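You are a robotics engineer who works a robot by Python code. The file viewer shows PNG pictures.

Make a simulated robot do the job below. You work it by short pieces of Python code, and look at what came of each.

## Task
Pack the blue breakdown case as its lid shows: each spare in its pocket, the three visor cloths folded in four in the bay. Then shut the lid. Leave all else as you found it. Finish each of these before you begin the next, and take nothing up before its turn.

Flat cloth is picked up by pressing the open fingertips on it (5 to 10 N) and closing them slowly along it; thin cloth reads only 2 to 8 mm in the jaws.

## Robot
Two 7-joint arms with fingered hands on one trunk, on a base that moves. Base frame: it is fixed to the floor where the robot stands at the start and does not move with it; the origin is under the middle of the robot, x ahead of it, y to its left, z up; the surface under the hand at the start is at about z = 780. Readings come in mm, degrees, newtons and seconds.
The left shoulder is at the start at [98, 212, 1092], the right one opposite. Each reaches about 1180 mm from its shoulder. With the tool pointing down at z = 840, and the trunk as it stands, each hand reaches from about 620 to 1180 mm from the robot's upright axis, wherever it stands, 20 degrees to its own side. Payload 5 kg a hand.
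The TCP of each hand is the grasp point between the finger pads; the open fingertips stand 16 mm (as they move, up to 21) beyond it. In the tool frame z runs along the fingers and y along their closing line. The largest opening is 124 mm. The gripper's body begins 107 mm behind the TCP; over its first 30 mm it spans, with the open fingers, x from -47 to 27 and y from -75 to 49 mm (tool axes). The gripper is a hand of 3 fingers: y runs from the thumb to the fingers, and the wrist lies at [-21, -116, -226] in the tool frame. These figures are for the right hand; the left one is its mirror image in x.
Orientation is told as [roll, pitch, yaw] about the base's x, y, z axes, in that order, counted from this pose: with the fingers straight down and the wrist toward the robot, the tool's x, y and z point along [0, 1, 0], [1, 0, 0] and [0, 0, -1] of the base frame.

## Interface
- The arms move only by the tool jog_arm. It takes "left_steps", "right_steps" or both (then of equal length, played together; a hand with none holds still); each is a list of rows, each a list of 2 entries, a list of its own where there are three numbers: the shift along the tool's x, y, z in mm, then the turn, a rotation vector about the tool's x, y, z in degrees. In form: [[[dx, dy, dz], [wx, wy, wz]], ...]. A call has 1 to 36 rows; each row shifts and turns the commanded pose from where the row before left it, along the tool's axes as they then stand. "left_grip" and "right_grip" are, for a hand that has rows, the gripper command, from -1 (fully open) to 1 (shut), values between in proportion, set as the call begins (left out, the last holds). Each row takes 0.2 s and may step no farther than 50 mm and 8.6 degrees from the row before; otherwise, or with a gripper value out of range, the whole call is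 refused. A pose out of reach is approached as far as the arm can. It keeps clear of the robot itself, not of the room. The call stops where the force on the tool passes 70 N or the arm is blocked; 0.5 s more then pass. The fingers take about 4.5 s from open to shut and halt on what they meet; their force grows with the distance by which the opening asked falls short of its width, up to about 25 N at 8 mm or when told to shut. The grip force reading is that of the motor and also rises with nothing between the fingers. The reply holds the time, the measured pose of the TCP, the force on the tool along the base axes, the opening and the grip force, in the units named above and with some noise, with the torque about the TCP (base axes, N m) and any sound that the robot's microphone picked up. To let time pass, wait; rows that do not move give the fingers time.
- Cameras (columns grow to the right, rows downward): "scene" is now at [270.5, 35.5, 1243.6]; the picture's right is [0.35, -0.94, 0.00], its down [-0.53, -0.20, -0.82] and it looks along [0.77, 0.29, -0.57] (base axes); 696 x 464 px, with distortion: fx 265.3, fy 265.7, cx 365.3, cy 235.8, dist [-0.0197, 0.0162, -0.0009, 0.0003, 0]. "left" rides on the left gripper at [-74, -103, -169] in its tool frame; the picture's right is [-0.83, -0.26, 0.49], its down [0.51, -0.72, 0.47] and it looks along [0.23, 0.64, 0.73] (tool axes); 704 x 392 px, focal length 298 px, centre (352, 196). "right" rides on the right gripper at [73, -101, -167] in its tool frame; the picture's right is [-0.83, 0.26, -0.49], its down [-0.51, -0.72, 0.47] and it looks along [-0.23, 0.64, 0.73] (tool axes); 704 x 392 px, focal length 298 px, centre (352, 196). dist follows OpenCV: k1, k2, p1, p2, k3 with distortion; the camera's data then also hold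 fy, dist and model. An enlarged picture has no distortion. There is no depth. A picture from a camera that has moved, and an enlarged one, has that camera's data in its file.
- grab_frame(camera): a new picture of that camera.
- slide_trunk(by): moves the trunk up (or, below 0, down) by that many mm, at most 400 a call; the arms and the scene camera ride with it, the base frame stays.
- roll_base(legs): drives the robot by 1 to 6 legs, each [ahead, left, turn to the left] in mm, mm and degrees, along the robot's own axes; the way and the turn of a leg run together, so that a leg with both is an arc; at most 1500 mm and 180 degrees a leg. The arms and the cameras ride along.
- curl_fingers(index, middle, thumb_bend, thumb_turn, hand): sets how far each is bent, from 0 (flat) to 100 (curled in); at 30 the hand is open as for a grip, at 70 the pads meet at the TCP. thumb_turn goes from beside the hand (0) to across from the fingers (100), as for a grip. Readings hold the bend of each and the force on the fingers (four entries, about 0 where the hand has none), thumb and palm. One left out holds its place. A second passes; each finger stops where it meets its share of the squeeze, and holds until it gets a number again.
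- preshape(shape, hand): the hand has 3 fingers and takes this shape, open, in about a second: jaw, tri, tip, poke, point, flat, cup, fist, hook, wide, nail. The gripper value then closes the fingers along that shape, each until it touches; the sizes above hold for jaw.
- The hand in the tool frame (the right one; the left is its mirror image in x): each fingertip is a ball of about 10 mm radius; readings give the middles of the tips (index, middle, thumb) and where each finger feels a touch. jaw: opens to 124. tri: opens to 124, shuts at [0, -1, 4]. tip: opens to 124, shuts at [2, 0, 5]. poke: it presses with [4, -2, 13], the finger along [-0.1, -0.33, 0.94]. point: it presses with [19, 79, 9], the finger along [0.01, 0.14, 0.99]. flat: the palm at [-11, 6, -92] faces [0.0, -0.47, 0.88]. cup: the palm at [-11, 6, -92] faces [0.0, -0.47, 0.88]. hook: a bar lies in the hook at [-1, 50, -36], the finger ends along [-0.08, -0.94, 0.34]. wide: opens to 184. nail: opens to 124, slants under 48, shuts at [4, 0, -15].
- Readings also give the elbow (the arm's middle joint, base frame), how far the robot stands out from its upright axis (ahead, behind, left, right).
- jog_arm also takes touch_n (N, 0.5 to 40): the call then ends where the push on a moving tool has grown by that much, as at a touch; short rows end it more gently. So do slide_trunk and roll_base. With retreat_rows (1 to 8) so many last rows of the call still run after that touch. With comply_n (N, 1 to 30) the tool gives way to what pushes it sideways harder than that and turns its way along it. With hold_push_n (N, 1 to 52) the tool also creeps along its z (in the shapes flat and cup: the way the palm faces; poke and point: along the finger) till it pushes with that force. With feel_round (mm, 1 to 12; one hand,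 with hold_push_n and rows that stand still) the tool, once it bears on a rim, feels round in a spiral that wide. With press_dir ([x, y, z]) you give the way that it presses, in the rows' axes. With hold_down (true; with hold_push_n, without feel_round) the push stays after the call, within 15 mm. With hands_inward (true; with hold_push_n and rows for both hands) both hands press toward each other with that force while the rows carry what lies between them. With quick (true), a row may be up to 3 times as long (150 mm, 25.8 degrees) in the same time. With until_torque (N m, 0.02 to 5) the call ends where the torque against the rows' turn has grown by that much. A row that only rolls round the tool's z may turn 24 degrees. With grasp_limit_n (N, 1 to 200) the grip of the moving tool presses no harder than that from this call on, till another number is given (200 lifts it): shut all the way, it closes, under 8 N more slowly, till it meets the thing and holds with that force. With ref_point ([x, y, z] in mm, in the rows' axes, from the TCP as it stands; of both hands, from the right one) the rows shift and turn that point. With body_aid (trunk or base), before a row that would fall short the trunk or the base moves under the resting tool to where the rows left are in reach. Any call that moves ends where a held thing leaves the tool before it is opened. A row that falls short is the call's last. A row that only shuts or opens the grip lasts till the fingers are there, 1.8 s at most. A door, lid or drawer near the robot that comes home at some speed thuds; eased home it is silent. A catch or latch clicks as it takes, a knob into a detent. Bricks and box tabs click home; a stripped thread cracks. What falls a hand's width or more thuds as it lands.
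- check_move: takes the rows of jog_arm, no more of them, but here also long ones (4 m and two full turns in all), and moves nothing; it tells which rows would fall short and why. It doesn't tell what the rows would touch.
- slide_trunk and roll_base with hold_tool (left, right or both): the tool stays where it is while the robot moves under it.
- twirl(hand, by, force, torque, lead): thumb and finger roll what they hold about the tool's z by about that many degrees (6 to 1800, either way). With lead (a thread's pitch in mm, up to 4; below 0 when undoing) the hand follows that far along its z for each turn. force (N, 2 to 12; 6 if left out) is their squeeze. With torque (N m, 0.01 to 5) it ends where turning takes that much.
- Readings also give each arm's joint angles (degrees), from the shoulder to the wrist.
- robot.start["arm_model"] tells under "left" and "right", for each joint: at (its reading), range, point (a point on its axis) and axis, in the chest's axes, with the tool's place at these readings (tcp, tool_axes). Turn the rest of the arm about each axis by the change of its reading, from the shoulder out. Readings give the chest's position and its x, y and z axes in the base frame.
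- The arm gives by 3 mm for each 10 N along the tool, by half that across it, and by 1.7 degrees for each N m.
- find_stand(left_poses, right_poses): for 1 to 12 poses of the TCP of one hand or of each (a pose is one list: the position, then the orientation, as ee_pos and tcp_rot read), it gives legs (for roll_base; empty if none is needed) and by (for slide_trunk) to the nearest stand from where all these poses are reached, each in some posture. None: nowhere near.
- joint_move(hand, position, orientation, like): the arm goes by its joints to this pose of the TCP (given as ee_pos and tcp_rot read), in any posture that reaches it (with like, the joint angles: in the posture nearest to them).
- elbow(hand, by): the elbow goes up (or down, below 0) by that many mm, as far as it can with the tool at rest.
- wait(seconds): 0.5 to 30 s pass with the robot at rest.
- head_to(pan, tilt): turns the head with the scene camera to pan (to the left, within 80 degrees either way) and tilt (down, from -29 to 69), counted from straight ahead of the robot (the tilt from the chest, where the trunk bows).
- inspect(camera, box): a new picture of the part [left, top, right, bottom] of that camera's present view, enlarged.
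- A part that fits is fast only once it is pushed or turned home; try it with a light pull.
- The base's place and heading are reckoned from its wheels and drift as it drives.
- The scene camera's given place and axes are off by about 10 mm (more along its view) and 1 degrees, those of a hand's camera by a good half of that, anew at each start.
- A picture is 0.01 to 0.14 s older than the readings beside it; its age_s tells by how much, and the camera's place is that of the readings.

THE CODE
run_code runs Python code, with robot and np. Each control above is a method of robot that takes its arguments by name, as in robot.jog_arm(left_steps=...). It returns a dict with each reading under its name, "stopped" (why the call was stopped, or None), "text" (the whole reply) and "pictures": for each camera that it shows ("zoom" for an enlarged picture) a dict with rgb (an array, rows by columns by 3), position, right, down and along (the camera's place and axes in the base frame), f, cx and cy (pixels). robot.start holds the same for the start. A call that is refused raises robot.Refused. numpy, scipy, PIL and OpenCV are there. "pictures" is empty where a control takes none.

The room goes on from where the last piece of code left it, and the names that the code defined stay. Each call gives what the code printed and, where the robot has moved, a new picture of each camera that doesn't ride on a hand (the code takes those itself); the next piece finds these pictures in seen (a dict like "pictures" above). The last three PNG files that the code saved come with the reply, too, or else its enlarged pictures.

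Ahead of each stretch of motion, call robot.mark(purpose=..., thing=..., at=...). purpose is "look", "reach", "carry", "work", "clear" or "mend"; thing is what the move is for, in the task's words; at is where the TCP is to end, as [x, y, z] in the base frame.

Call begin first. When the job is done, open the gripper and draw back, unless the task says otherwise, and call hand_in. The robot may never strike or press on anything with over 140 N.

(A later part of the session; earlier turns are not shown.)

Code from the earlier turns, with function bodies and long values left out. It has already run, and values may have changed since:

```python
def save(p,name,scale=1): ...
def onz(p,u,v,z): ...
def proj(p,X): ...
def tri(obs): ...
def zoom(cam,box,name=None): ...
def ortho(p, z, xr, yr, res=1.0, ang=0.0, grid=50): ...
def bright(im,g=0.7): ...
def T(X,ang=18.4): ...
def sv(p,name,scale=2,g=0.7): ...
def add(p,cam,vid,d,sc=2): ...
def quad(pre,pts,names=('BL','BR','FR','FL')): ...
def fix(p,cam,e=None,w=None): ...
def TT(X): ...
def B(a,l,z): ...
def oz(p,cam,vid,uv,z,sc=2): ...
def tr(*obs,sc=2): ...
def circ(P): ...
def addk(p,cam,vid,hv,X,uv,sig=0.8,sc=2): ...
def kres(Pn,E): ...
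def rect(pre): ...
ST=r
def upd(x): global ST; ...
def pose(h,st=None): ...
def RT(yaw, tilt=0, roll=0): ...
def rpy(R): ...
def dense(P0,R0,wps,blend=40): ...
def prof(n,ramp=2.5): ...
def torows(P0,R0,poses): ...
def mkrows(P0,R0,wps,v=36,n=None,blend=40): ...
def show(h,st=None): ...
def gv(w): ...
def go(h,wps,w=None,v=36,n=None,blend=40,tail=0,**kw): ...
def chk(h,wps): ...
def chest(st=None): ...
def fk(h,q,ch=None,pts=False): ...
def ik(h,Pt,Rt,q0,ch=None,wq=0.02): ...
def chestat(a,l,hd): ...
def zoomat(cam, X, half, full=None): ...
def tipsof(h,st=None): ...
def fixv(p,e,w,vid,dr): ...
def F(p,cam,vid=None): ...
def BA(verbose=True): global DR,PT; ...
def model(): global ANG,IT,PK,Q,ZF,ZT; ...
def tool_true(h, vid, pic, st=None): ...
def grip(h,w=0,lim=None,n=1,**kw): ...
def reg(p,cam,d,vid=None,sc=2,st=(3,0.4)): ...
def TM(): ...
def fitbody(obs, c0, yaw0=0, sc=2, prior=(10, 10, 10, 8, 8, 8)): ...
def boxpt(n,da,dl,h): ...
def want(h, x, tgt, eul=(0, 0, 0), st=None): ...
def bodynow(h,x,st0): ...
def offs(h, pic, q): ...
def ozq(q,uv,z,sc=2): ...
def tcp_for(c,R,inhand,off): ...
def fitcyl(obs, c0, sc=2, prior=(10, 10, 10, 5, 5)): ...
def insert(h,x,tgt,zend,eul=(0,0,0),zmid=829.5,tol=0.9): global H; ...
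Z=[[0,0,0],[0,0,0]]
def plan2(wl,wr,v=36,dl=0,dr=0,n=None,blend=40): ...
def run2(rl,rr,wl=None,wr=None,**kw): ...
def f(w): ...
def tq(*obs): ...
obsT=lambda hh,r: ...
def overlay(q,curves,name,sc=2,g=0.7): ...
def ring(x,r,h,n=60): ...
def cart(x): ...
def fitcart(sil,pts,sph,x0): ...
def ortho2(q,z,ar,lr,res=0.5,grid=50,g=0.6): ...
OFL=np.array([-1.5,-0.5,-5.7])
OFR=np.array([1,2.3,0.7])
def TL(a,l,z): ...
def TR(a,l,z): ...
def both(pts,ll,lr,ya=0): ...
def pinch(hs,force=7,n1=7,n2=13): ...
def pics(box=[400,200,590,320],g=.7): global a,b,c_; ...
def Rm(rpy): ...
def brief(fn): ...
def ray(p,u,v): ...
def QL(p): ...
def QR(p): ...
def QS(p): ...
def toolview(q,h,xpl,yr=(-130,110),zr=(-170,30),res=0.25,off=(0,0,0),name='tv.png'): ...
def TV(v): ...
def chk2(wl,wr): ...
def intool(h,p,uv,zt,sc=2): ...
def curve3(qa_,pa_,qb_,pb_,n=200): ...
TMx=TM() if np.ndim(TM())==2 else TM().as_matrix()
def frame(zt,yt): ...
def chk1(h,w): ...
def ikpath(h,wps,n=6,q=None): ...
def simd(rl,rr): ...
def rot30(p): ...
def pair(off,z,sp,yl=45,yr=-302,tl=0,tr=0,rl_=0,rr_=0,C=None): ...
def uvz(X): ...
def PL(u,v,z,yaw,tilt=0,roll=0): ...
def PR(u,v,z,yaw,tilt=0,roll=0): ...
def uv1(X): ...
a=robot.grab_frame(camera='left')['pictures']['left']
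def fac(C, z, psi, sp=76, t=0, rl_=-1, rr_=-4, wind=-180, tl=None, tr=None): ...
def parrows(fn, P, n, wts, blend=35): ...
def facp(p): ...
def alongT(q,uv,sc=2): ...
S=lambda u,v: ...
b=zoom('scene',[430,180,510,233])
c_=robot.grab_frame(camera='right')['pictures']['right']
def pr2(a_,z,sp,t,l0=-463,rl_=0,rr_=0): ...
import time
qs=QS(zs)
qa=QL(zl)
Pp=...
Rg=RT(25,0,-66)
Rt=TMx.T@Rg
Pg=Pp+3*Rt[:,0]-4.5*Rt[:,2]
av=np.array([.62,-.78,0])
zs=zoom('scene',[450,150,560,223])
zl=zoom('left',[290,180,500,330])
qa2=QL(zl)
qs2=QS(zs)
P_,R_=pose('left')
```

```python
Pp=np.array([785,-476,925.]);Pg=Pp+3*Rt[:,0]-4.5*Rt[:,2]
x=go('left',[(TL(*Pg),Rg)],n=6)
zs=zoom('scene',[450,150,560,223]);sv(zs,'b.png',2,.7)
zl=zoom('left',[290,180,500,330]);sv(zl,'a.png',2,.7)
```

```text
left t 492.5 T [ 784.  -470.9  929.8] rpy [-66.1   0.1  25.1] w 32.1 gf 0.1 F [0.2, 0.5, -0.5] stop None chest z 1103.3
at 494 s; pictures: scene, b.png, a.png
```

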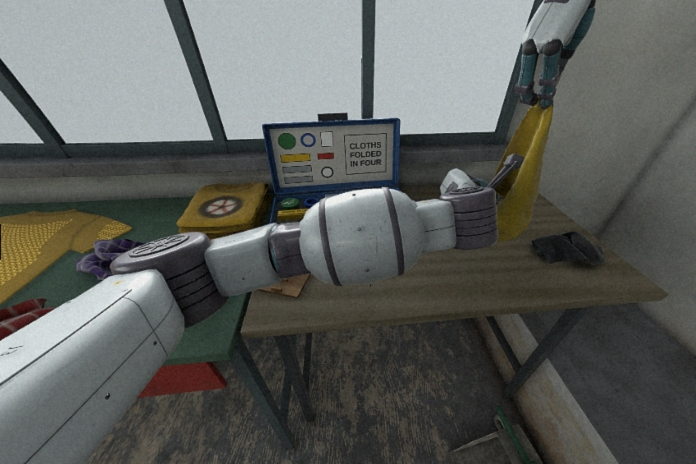

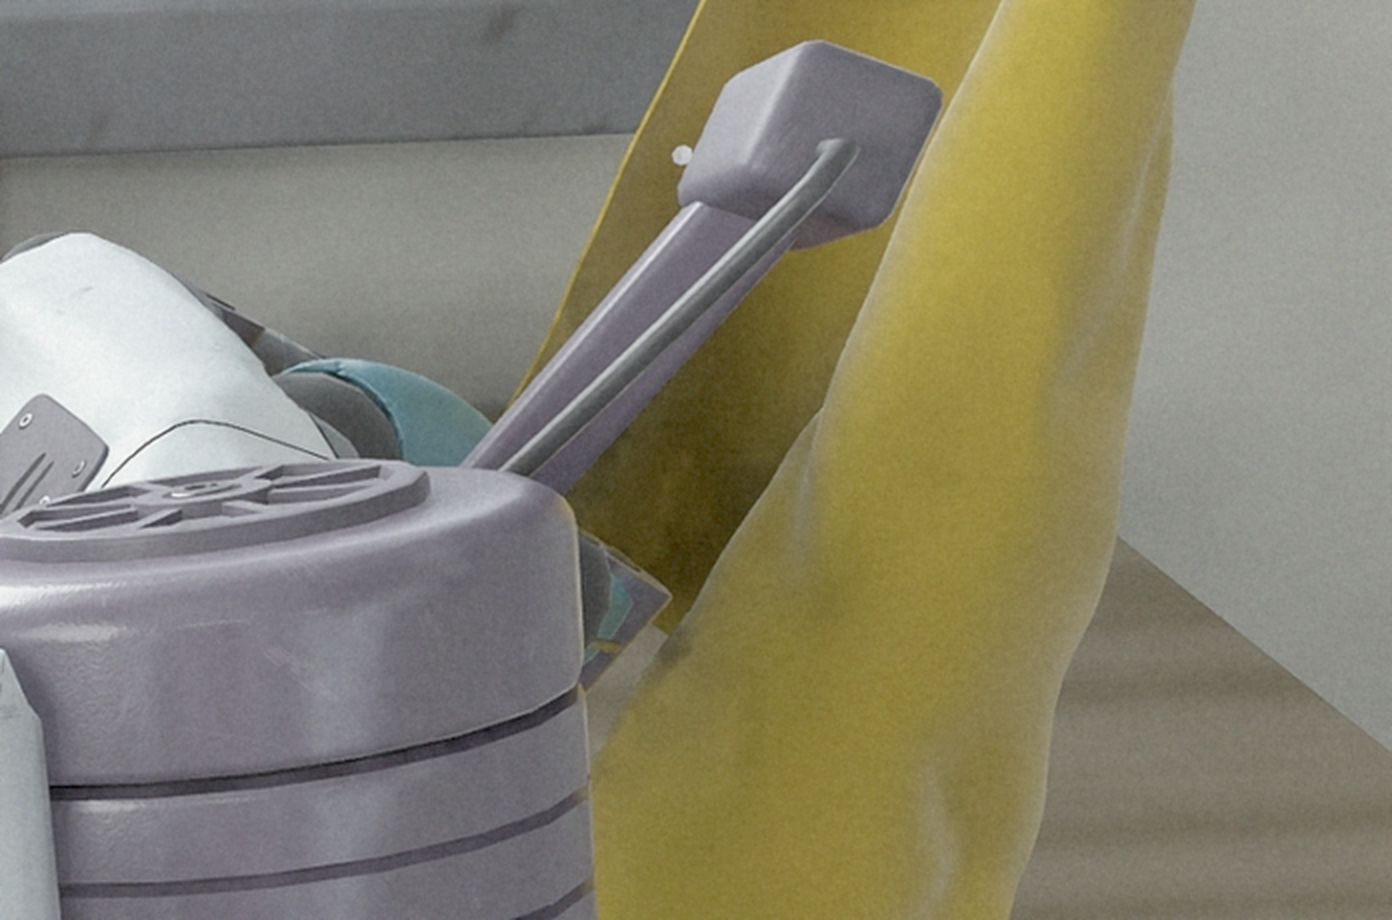

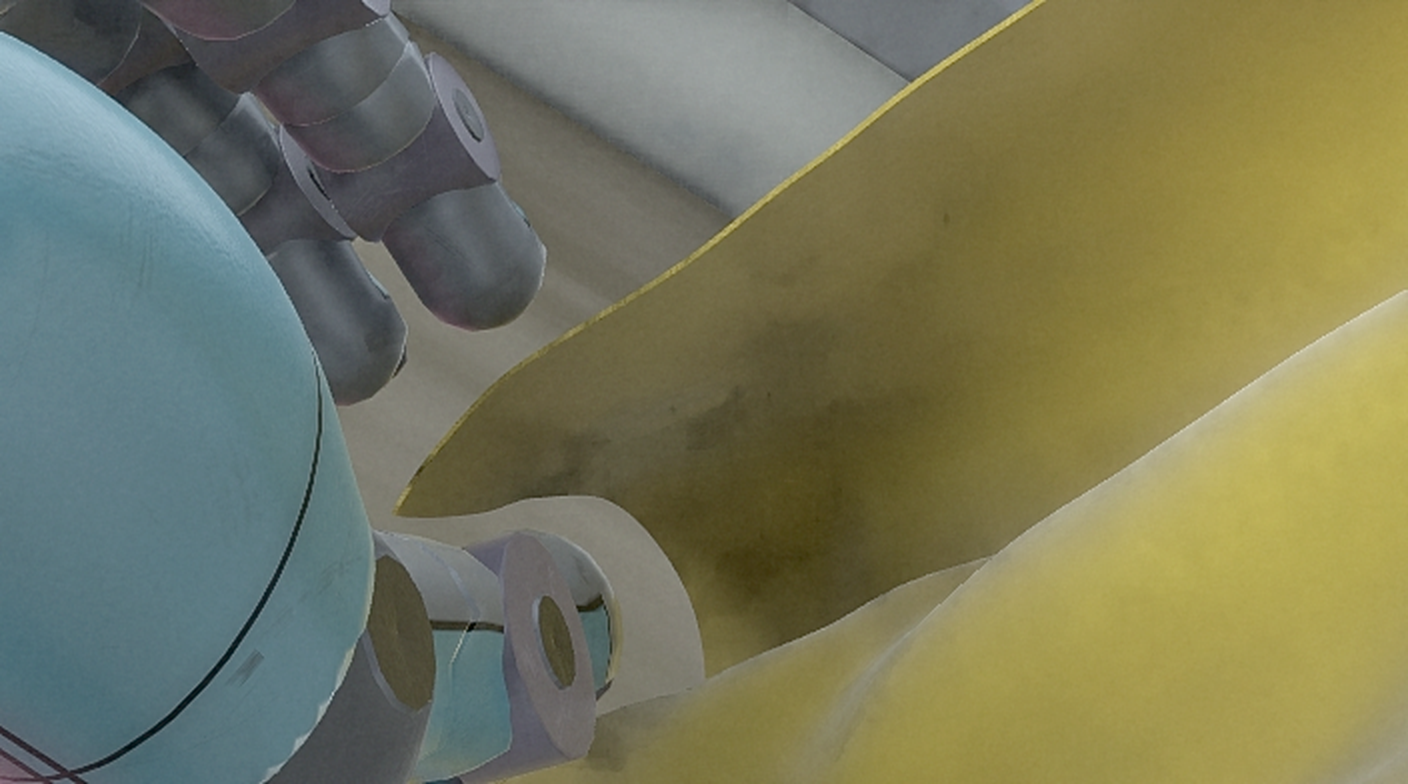

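```python
qa3=QL(zl)
tip=tq((qa2,(618,471)),(qa3,(394,513)));print(tip)
up=curve3(qa2,[(665,410),(725,353)],qa3,[(394,513),(420,468),(460,418),(505,374),(590,323),(700,250)]);print(up)
lo=curve3(qa2,[(670,470),(710,457),(755,457)],qa3,[(394,513),(470,515),(530,498),(595,497),(640,525),(690,595)]);print(lo)
P_,R_=pose('left');Pt=P_+B(*OFL)
for X in [tip[0]]+[r[0] for r in up+lo]: print(np.round(R_.T@(B(*X)-Pt),1))
```

```text
(array([ 779.3, -472.1,  907.6]), [0.1, 0.1])
[([778.0, -469.0, 924.0], 0.0, [439.0, 444.0]), ([778.0, -469.0, 939.0], 0.0, [502.0, 377.0])]
[([776.0, -476.0, 916.0], 0.0, [449.0, 514.0]), ([734.0, -449.0, 957.0], 0.0, [400.0, 513.0]), ([733.0, -452.0, 962.0], 0.0, [451.0, 515.0])]
[15.4 -3.2  6. ]
[ 1.8 -3.  -3.7]
[-12.   -3.1  -9.8]
[ 6.9 -7.8  4.6]
[-13.5 -34.4 -50.7]
[-19.  -36.6 -50.6]
at 494 s; pictures: none, as the robot has not moved
```

```python
robot.mark(purpose='work',thing='pinch the second corner of the yellow visor cloth',at=(P_+R_@np.array([1,-2,4.5])).tolist())
x=upd(robot.jog_arm(left_steps=[[[.5,-1,2.5],[0,0,0]],[[.5,-.5,2],[0,0,0]]]+[Z]*6,left_grip=1,grasp_limit_n=200));show('left');print(ST['left_fingertips'])
zl=zoom('left',[290,180,500,330]);sv(zl,'a.png',2,.7)
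```

```text
left t 496.0 T [ 783.7 -474.2  927.1] rpy [-66.1   0.1  25.2] w 0.0 gf 17.5 F [0.4, 0.7, -0.7] stop None chest z 1103.3
[[-9.2, 6.6, 6.4], [15.4, 1.2, 5.0], [-0.2, -10.7, 4.8]]
at 496 s; pictures: scene, a.png
```

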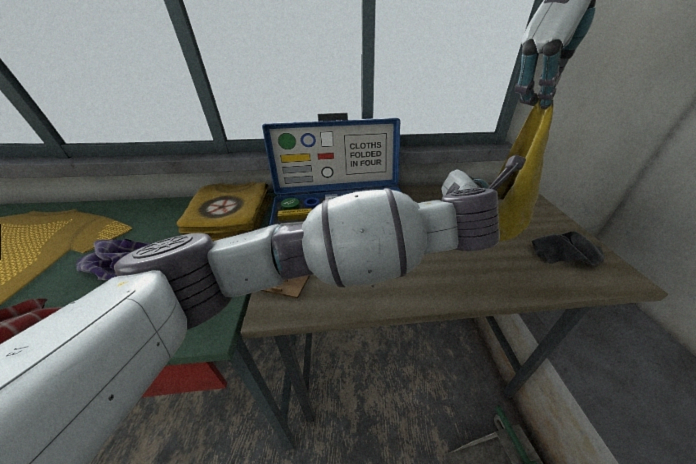

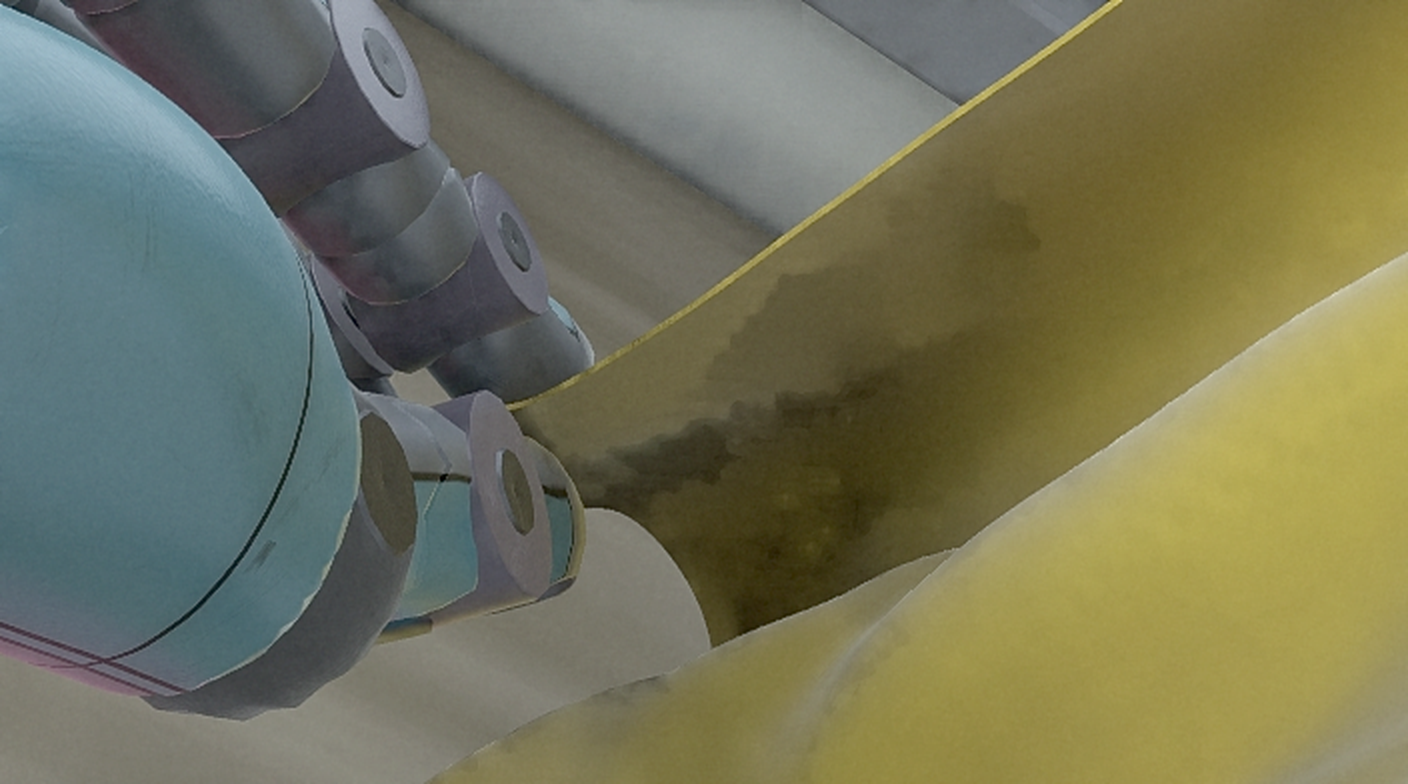

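```python
def hem(p):
    # p: centre a,l,z, heading of the hem (90 = left hand to the left), elevation of the left end, spacing, left yaw/tilt/roll, right yaw/tilt/roll
    d=np.array([np.cos(np.radians(p[4]))*np.cos(np.radians(p[3])),np.cos(np.radians(p[4]))*np.sin(np.radians(p[3])),np.sin(np.radians(p[4]))])
    C=np.array(p[:3],float)
    return (TL(*(C+d*p[5]/2)),RT(*p[6:9])),(TR(*(C-d*p[5]/2)),RT(*p[9:12]))
def hemnow(yl,yr):
    L_=np.array(TT(pose('left')[0]))+OFL;R2=np.array(TT(pose('right')[0]))+OFR;d=L_-R2;n_=np.linalg.norm(d)
    return [*((L_+R2)/2),np.degrees(np.arctan2(d[1],d[0])),np.degrees(np.arcsin(d[2]/n_)),n_,*yl,*yr]
WH=np.array([1,1,1,1,2,1,3,3,3,3,3,3.])
Ph=[hemnow((25,0,-66),(-240,-22,0)),[745,-480,1045,85,-45,198,15,5,-40,-212,-25,-8],[690,-463,1045,90,0,200,0,10,0,-180,-27,-18]]
print(np.round(Ph[0],1))
rl,rr=parrows(hem,Ph,24,WH,50)
x=robot.check_move(left_steps=rl,right_steps=rr);print(simd(rl,rr)[::2],max(np.linalg.norm(r[1]) for r in rl+rr),[l for l in x['text'].split('\n') if 'fingertips' not in l])
```

```text
[ 776.4 -492.6 1024.8   71.8  -79.7  210.1   25.     0.   -66.  -240.   -22.     0. ]
[(210, 319), (208, 316), (205, 312), (203, 310), (200, 309), (199, 308), (198, 306), (199, 303), (199, 301), (199, 298), (200, 296), (200, 295)] 3.474705311245833 ['every row is in reach']
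at 500 s; pictures: scene
```

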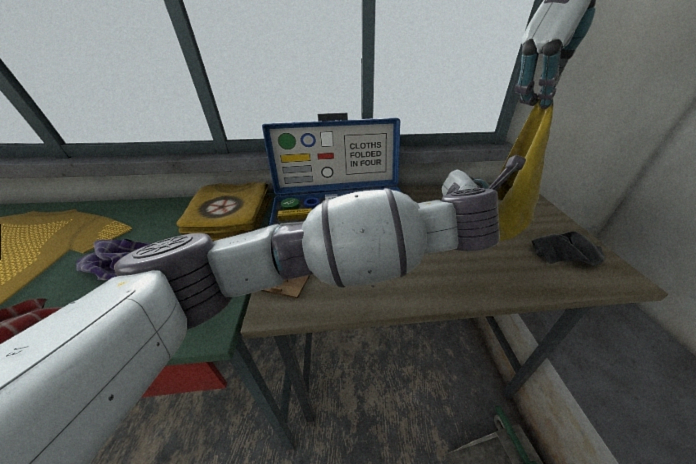

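```python
robot.mark(purpose='work',thing='spread the yellow visor cloth by two corners',at=hem(Ph[-1])[0][0].tolist())
x=run2(rl+[Z]*2,rr+[Z]*2)
time.sleep(2)
pics([400,100,640,300],.7);print(ST['left_joint angles'],ST['right_joint angles'])
```

```text
left t 505.3 T [ 691.6 -363.4 1051.2] rpy [  0.  -10.3   0.1] w 0.0 gf 24.7 F [0.5, 0.6, -0.2] stop None chest z 1103.3
right t 505.3 T [ 689.2 -565.5 1043.7] rpy [ -17.8   27.2 -179.9] w 0.0 gf 24.4 F [0.9, 0.6, -0.9] stop None chest z 1103.3
[139.8, 10.2, -84.8, 102.1, 57.6, -99.3, 92.6] [141.8, 59.5, -88.1, 86.8, -64.2, 109.6, 19.1]
at 506 s; pictures: scene, a.png, c.png, b.png
```

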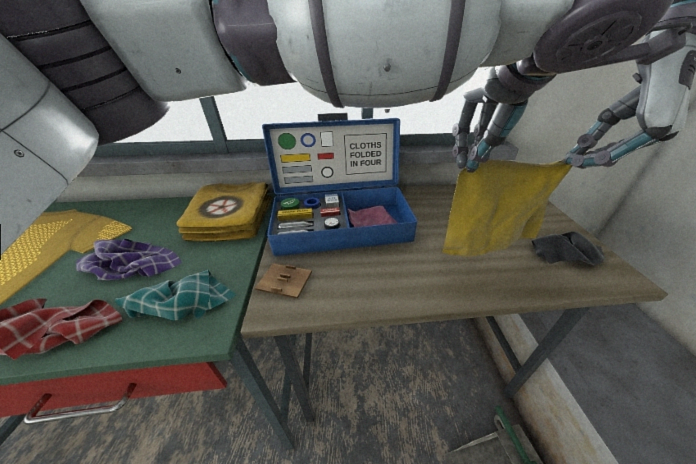

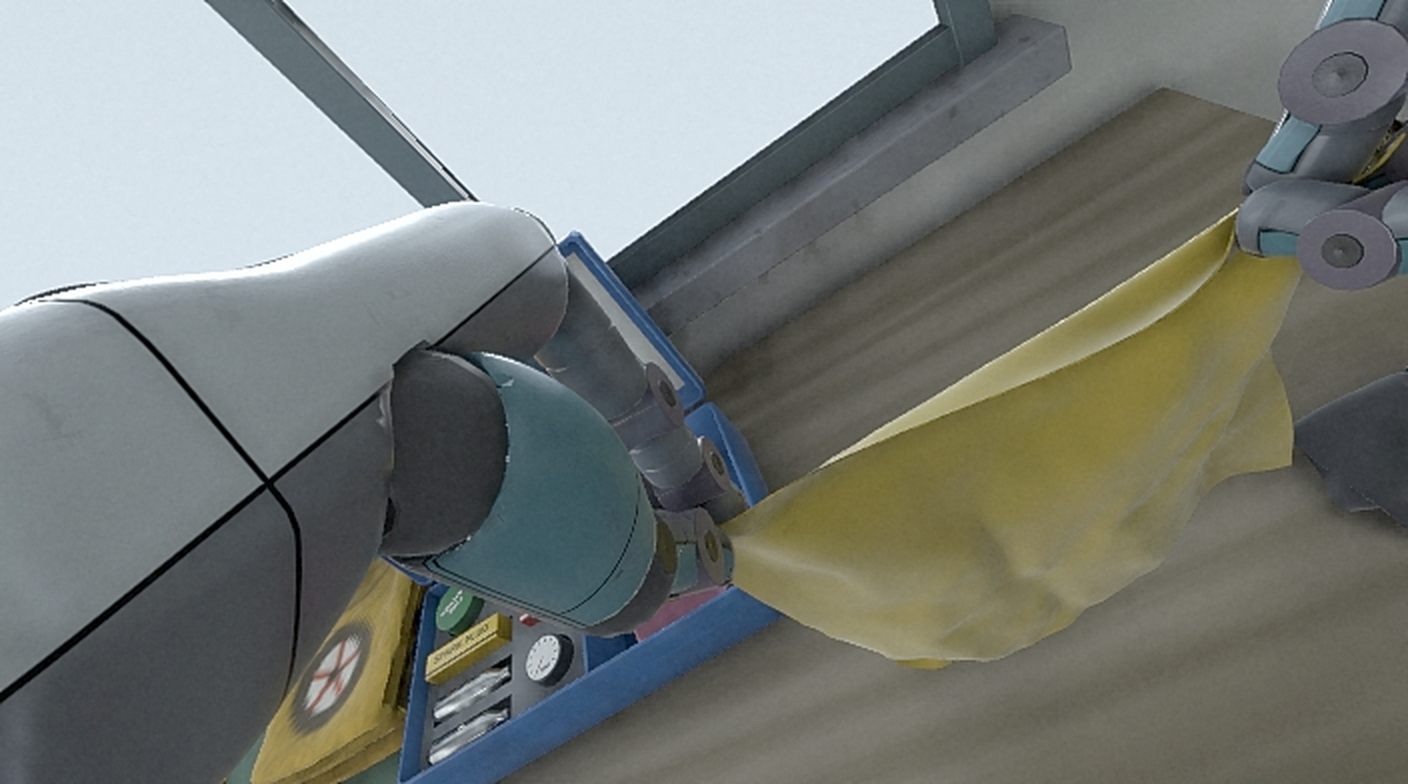

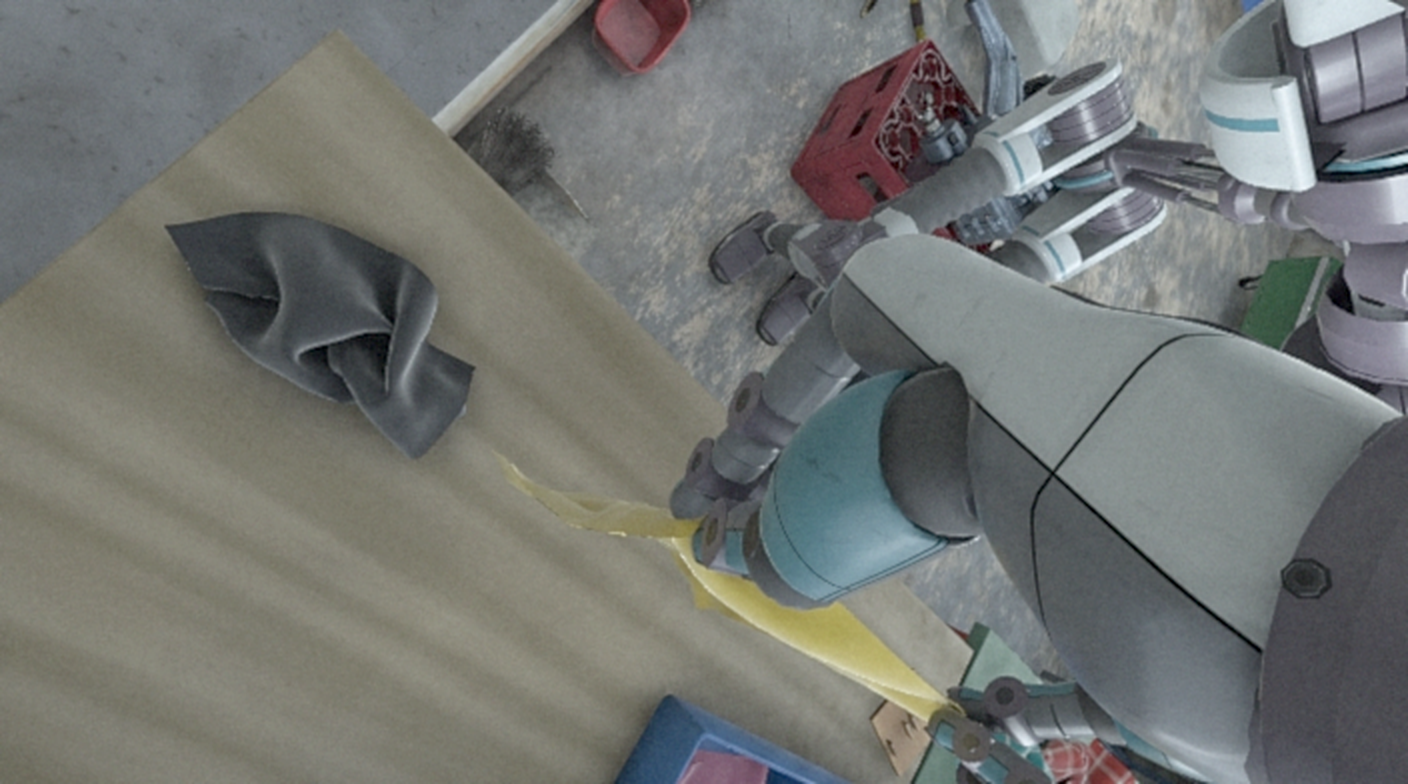

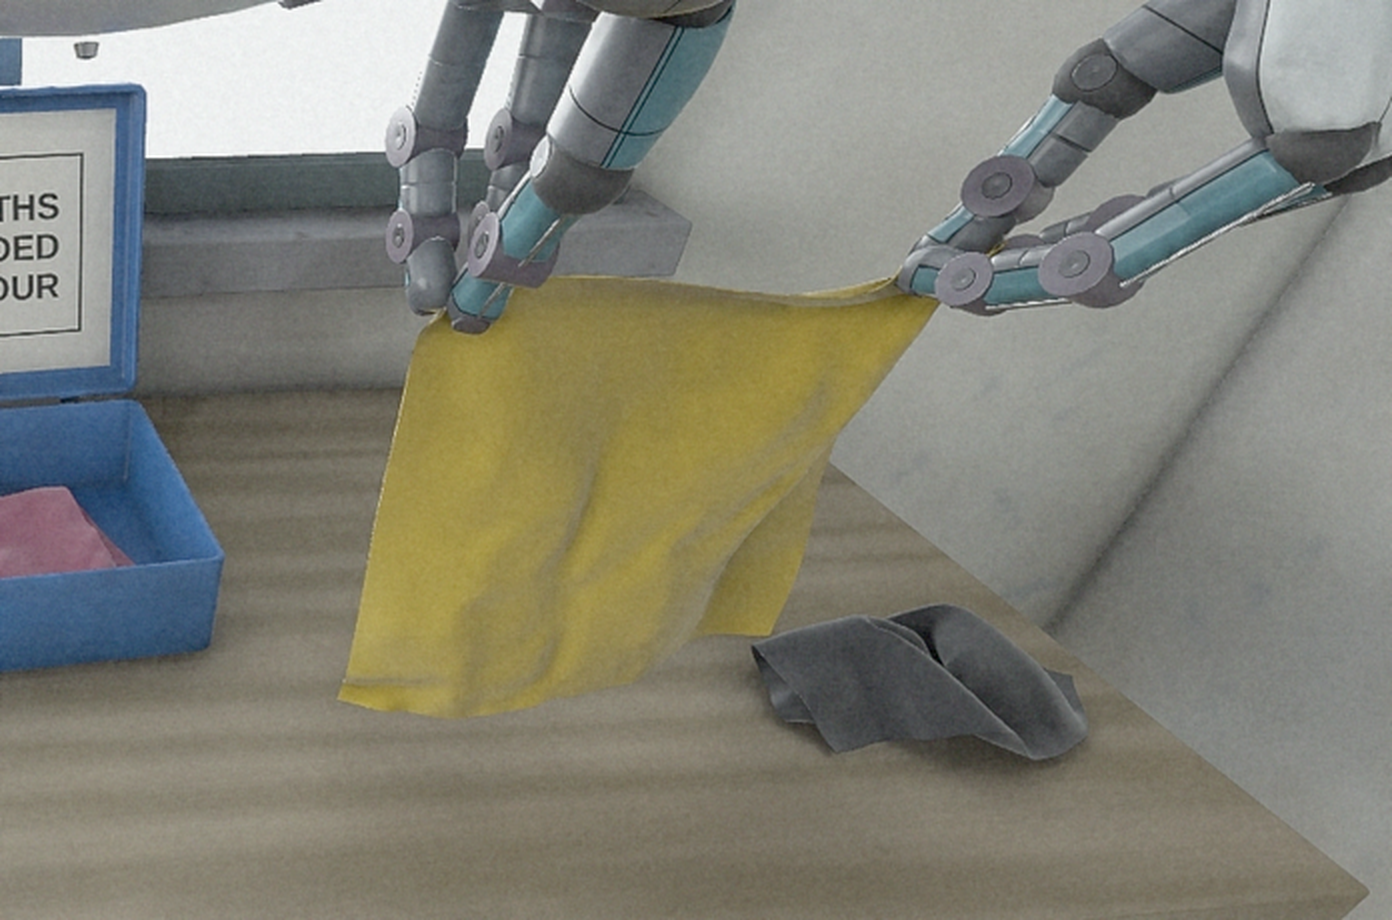

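```python
qs=QS(b);qa=QL(a);qc=QR(c_)
print('BR',tq((qs,(773,634)),(qa,(1291,464))),tq((qs,(773,634)),(qc,(494,451))))
print('BL',tq((qs,(338,698)),(qa,(897,662))),tq((qs,(338,698)),(qc,(697,607))))
gtop=zoom('right',[70,95,260,240]);sv(gtop,'g1.png',2,.4);qgtop=QR(gtop)
gside=zoom('left',[620,165,704,280]);sv(gside,'g2.png',2,.4)
```

```text
BR (array([ 715.9, -591.4,  831.6]), [0.6, 0.6]) (array([ 713.2, -588.8,  833.8]), [0.7, 0.7])
BL (array([ 717.5, -362.9,  805.6]), [0.6, 0.6]) (array([ 717.4, -363.1,  805.3]), [1.0, 1.0])
at 506 s; pictures: g1.png, g2.png
```

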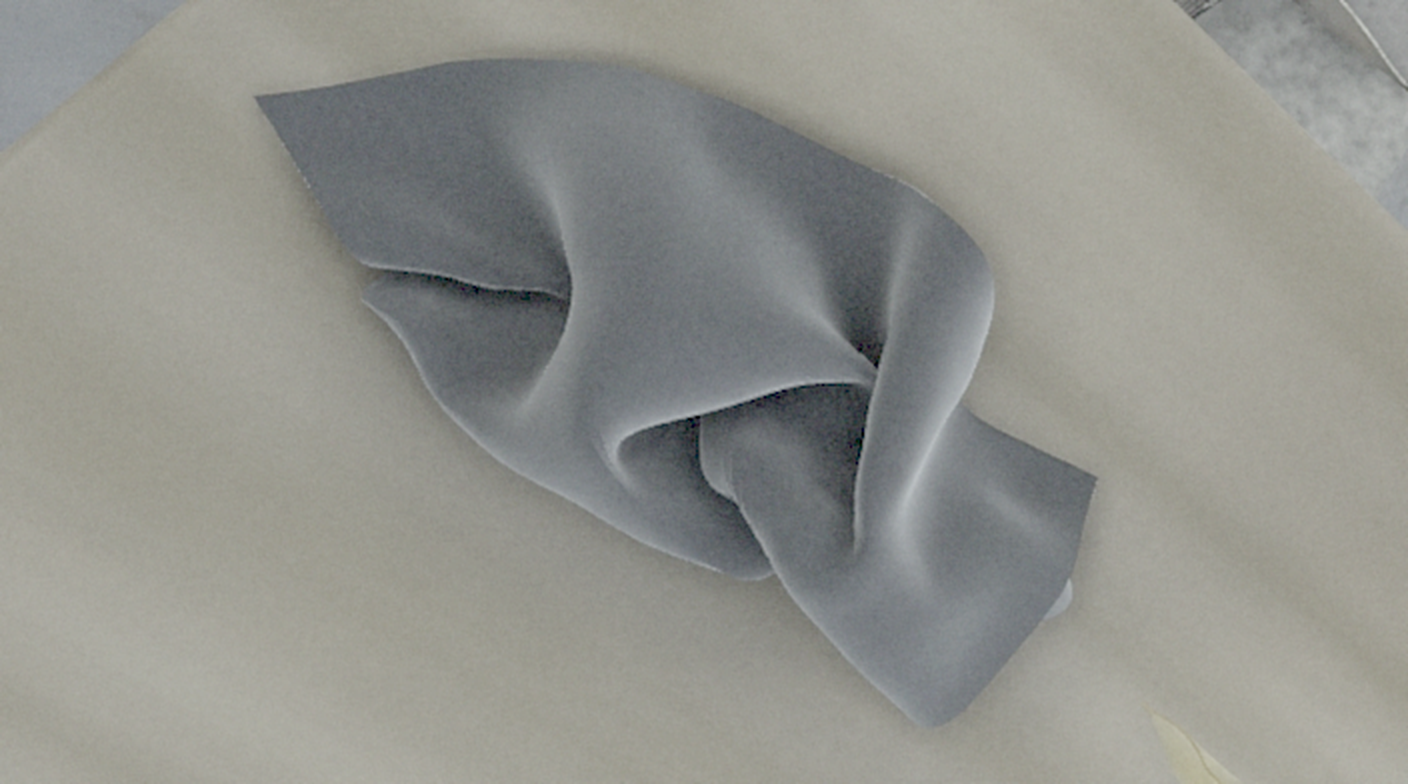

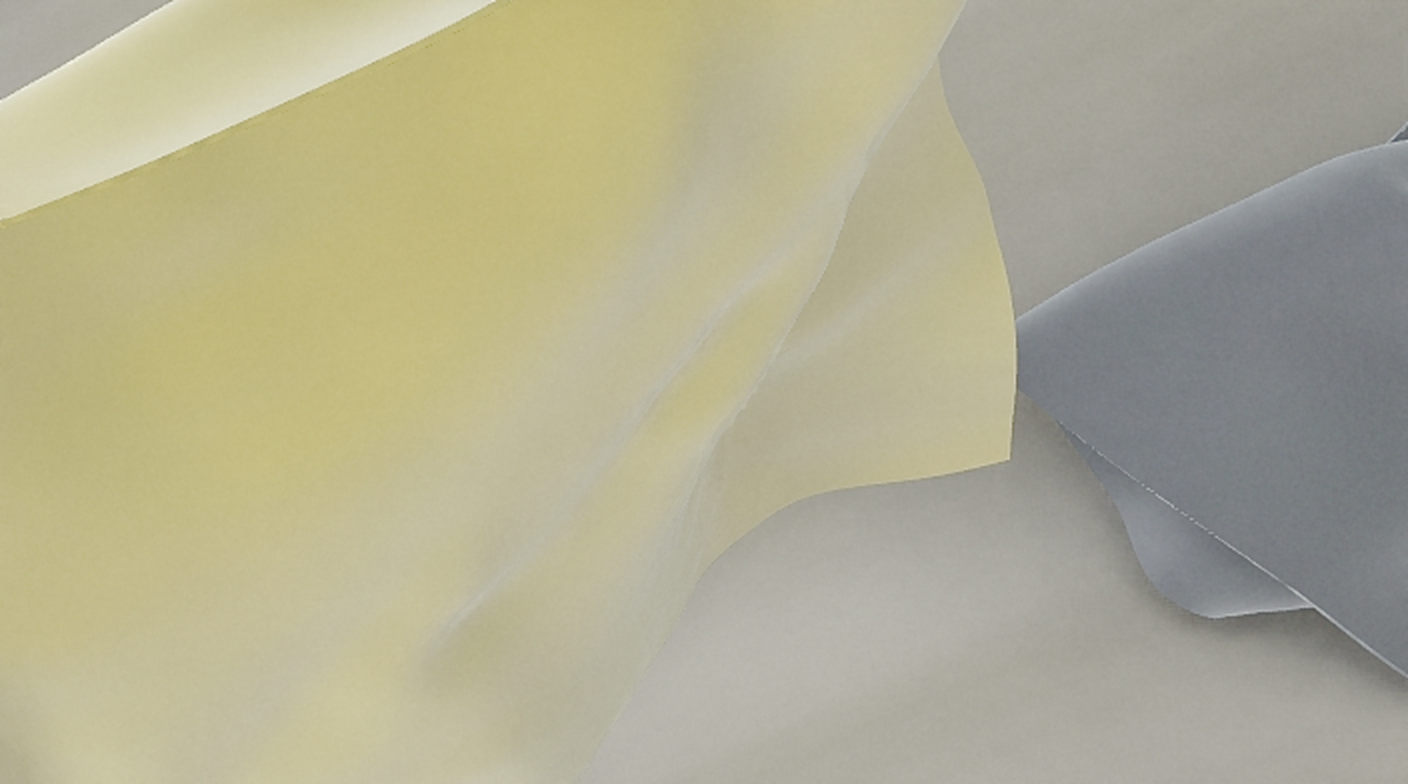

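```python
Ph=[hemnow((0,10,0),(-180,-27,-18)),[628,-458,1040,90,1,205,0,10,0,-180,-27,-18],[650,-458,1003,90,2,206,0,8,0,-180,-25,-17],[770,-458,935,90,1,206,0,0,0,-180,-22,-14],[898,-458,878,90,0,206,0,-5,0,-180,-22,-10]]
rl,rr=parrows(hem,Ph,24,WH,30)
x=robot.check_move(left_steps=rl,right_steps=rr);print(max(np.linalg.norm(r[0]) for r in rl+rr),[l for l in x['text'].split('\n') if 'fingertips' not in l])
if 'every row' in x['text']:
    robot.mark(purpose='work',thing='lay the lower half of the yellow visor cloth flat for the first fold',at=hem(Ph[-1])[0][0].tolist())
    x=run2(rl,rr)
    pics([390,160,590,293],.7)
```

```text
17.977341989293077 ['every row is in reach']
left t 511.3 T [ 898.8 -354.2  883. ] rpy [ 0.3  5.2 -0.1] w 0.0 gf 24.5 F [0.7, -0.3, -0.6] stop None chest z 1103.9
right t 511.3 T [ 897. -562.  878.] rpy [ -10.5   21.8 -180. ] w 0.0 gf 25.6 F [0.6, 1.0, -0.8] stop None chest z 1103.9
at 513 s; pictures: scene, a.png, c.png, b.png
```

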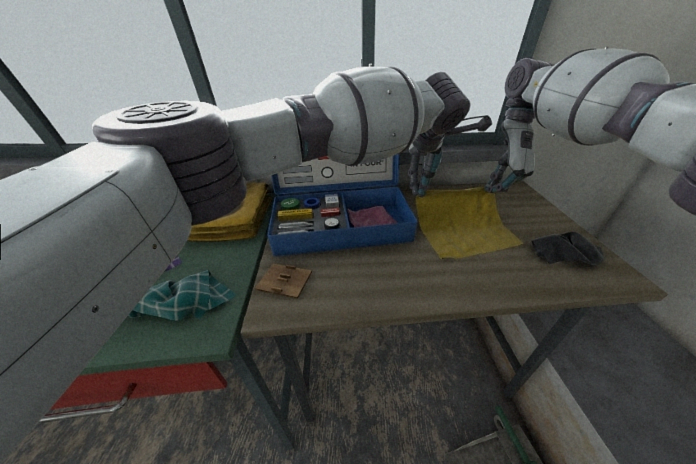

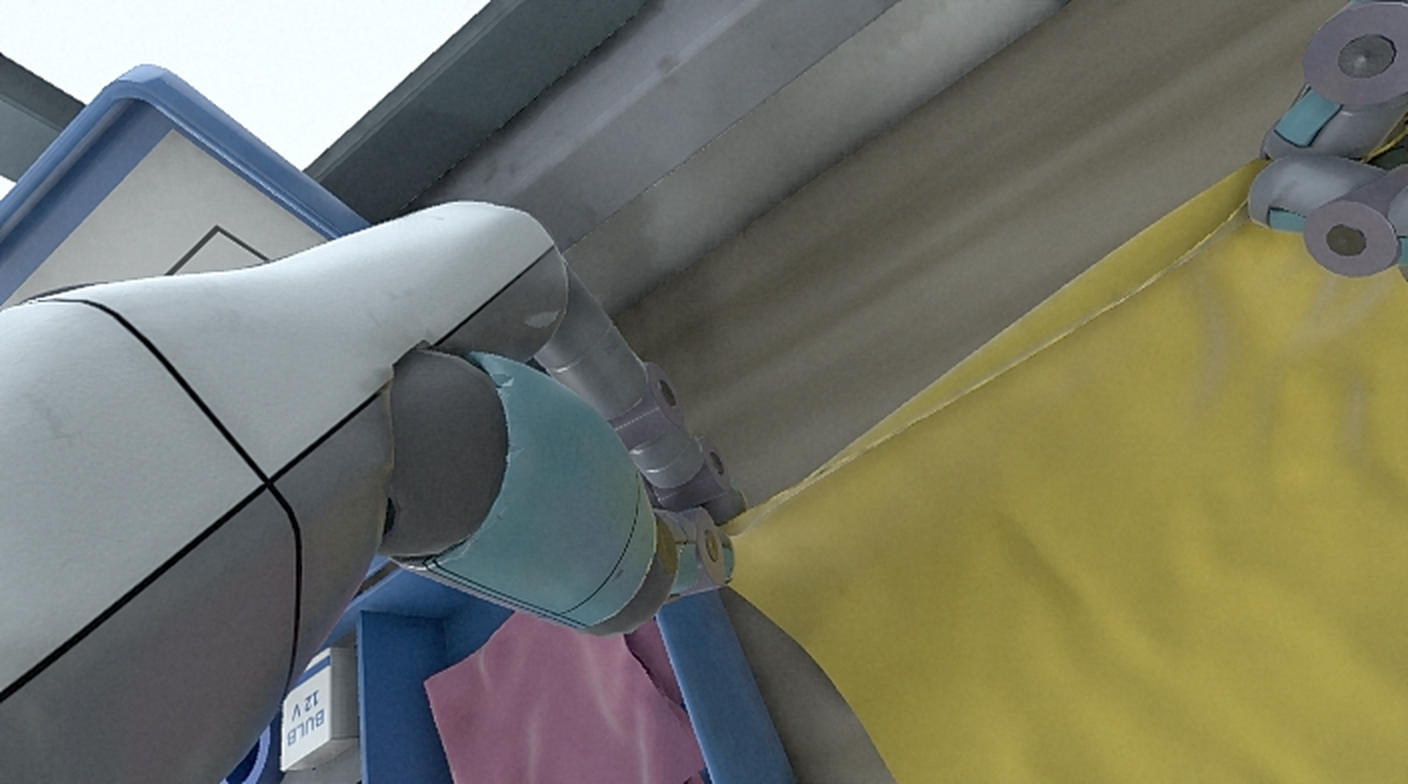

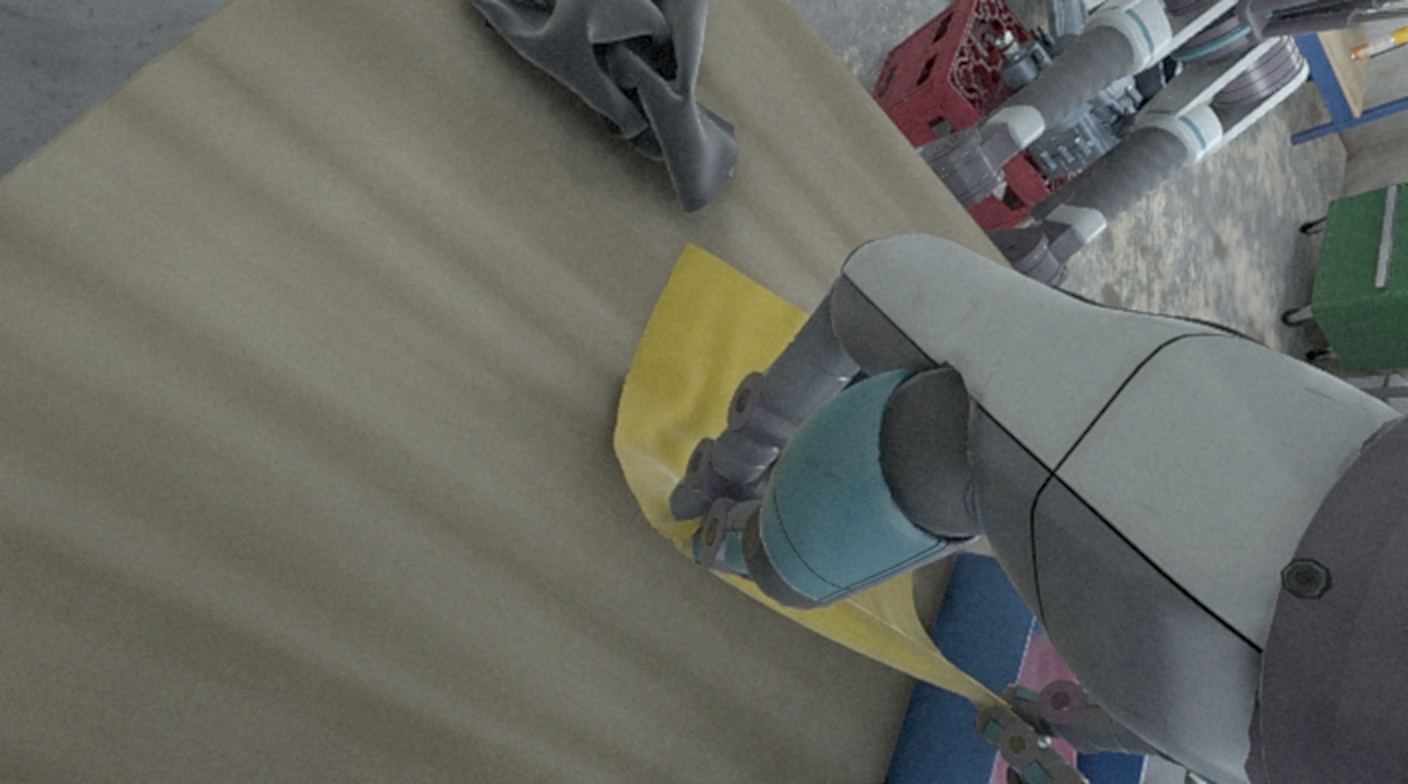

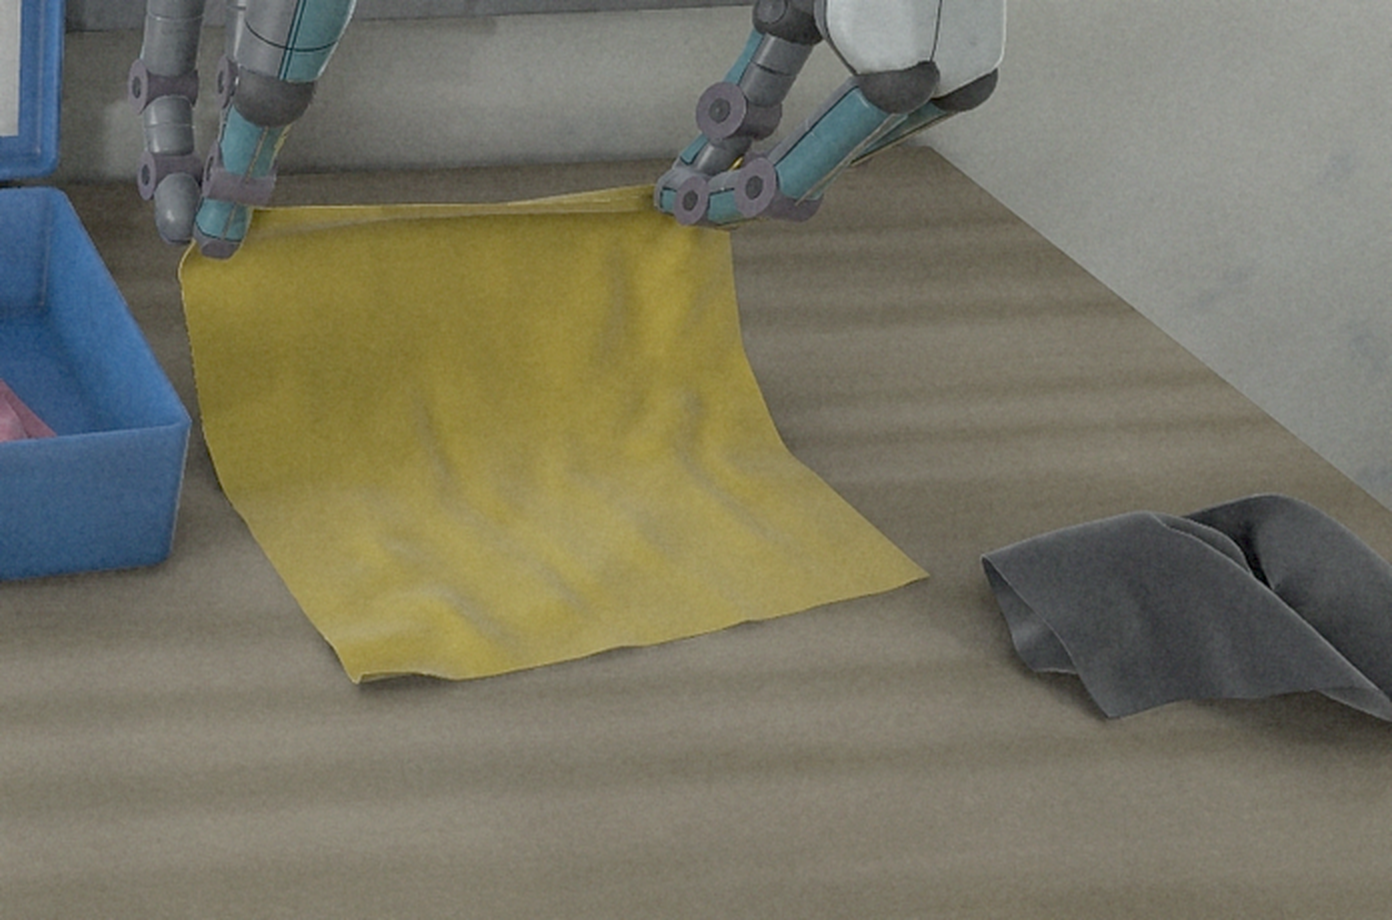

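```python
qs=QS(b);qc=QR(c_)
for nm,uv in [('BL',(358,684)),('b1',(450,680)),('b2',(620,649)),('b3',(770,616)),('BR',(928,576)),('Ledge',(290,585)),('Ledge2',(230,500)),('Redge',(850,510)),('Redge2',(790,455))]: print(nm,ozq(qs,uv,781))
print(ozq(qc,(689,243),781))
z1=zoom('scene',[425,235,480,272]);sv(z1,'z.png',2,.7)
z2=zoom('left',[330,40,704,290]);sv(z2,'z2.png',2,.7)
```

```text
BL [ 719.8 -366.6  781. ]
b1 [ 718.6 -400.   781. ]
b2 [ 728.4 -467.7  781. ]
b3 [ 740.3 -531.3  781. ]
BR [ 756.5 -603.1  781. ]
Ledge [ 775.6 -358.7  781. ]
Ledge2 [ 829.7 -350.4  781. ]
Redge [ 798.6 -595.5  781. ]
Redge2 [ 836.6 -590.7  781. ]
[ 755.6 -605.5  781. ]
at 513 s; pictures: z.png, z2.png
```

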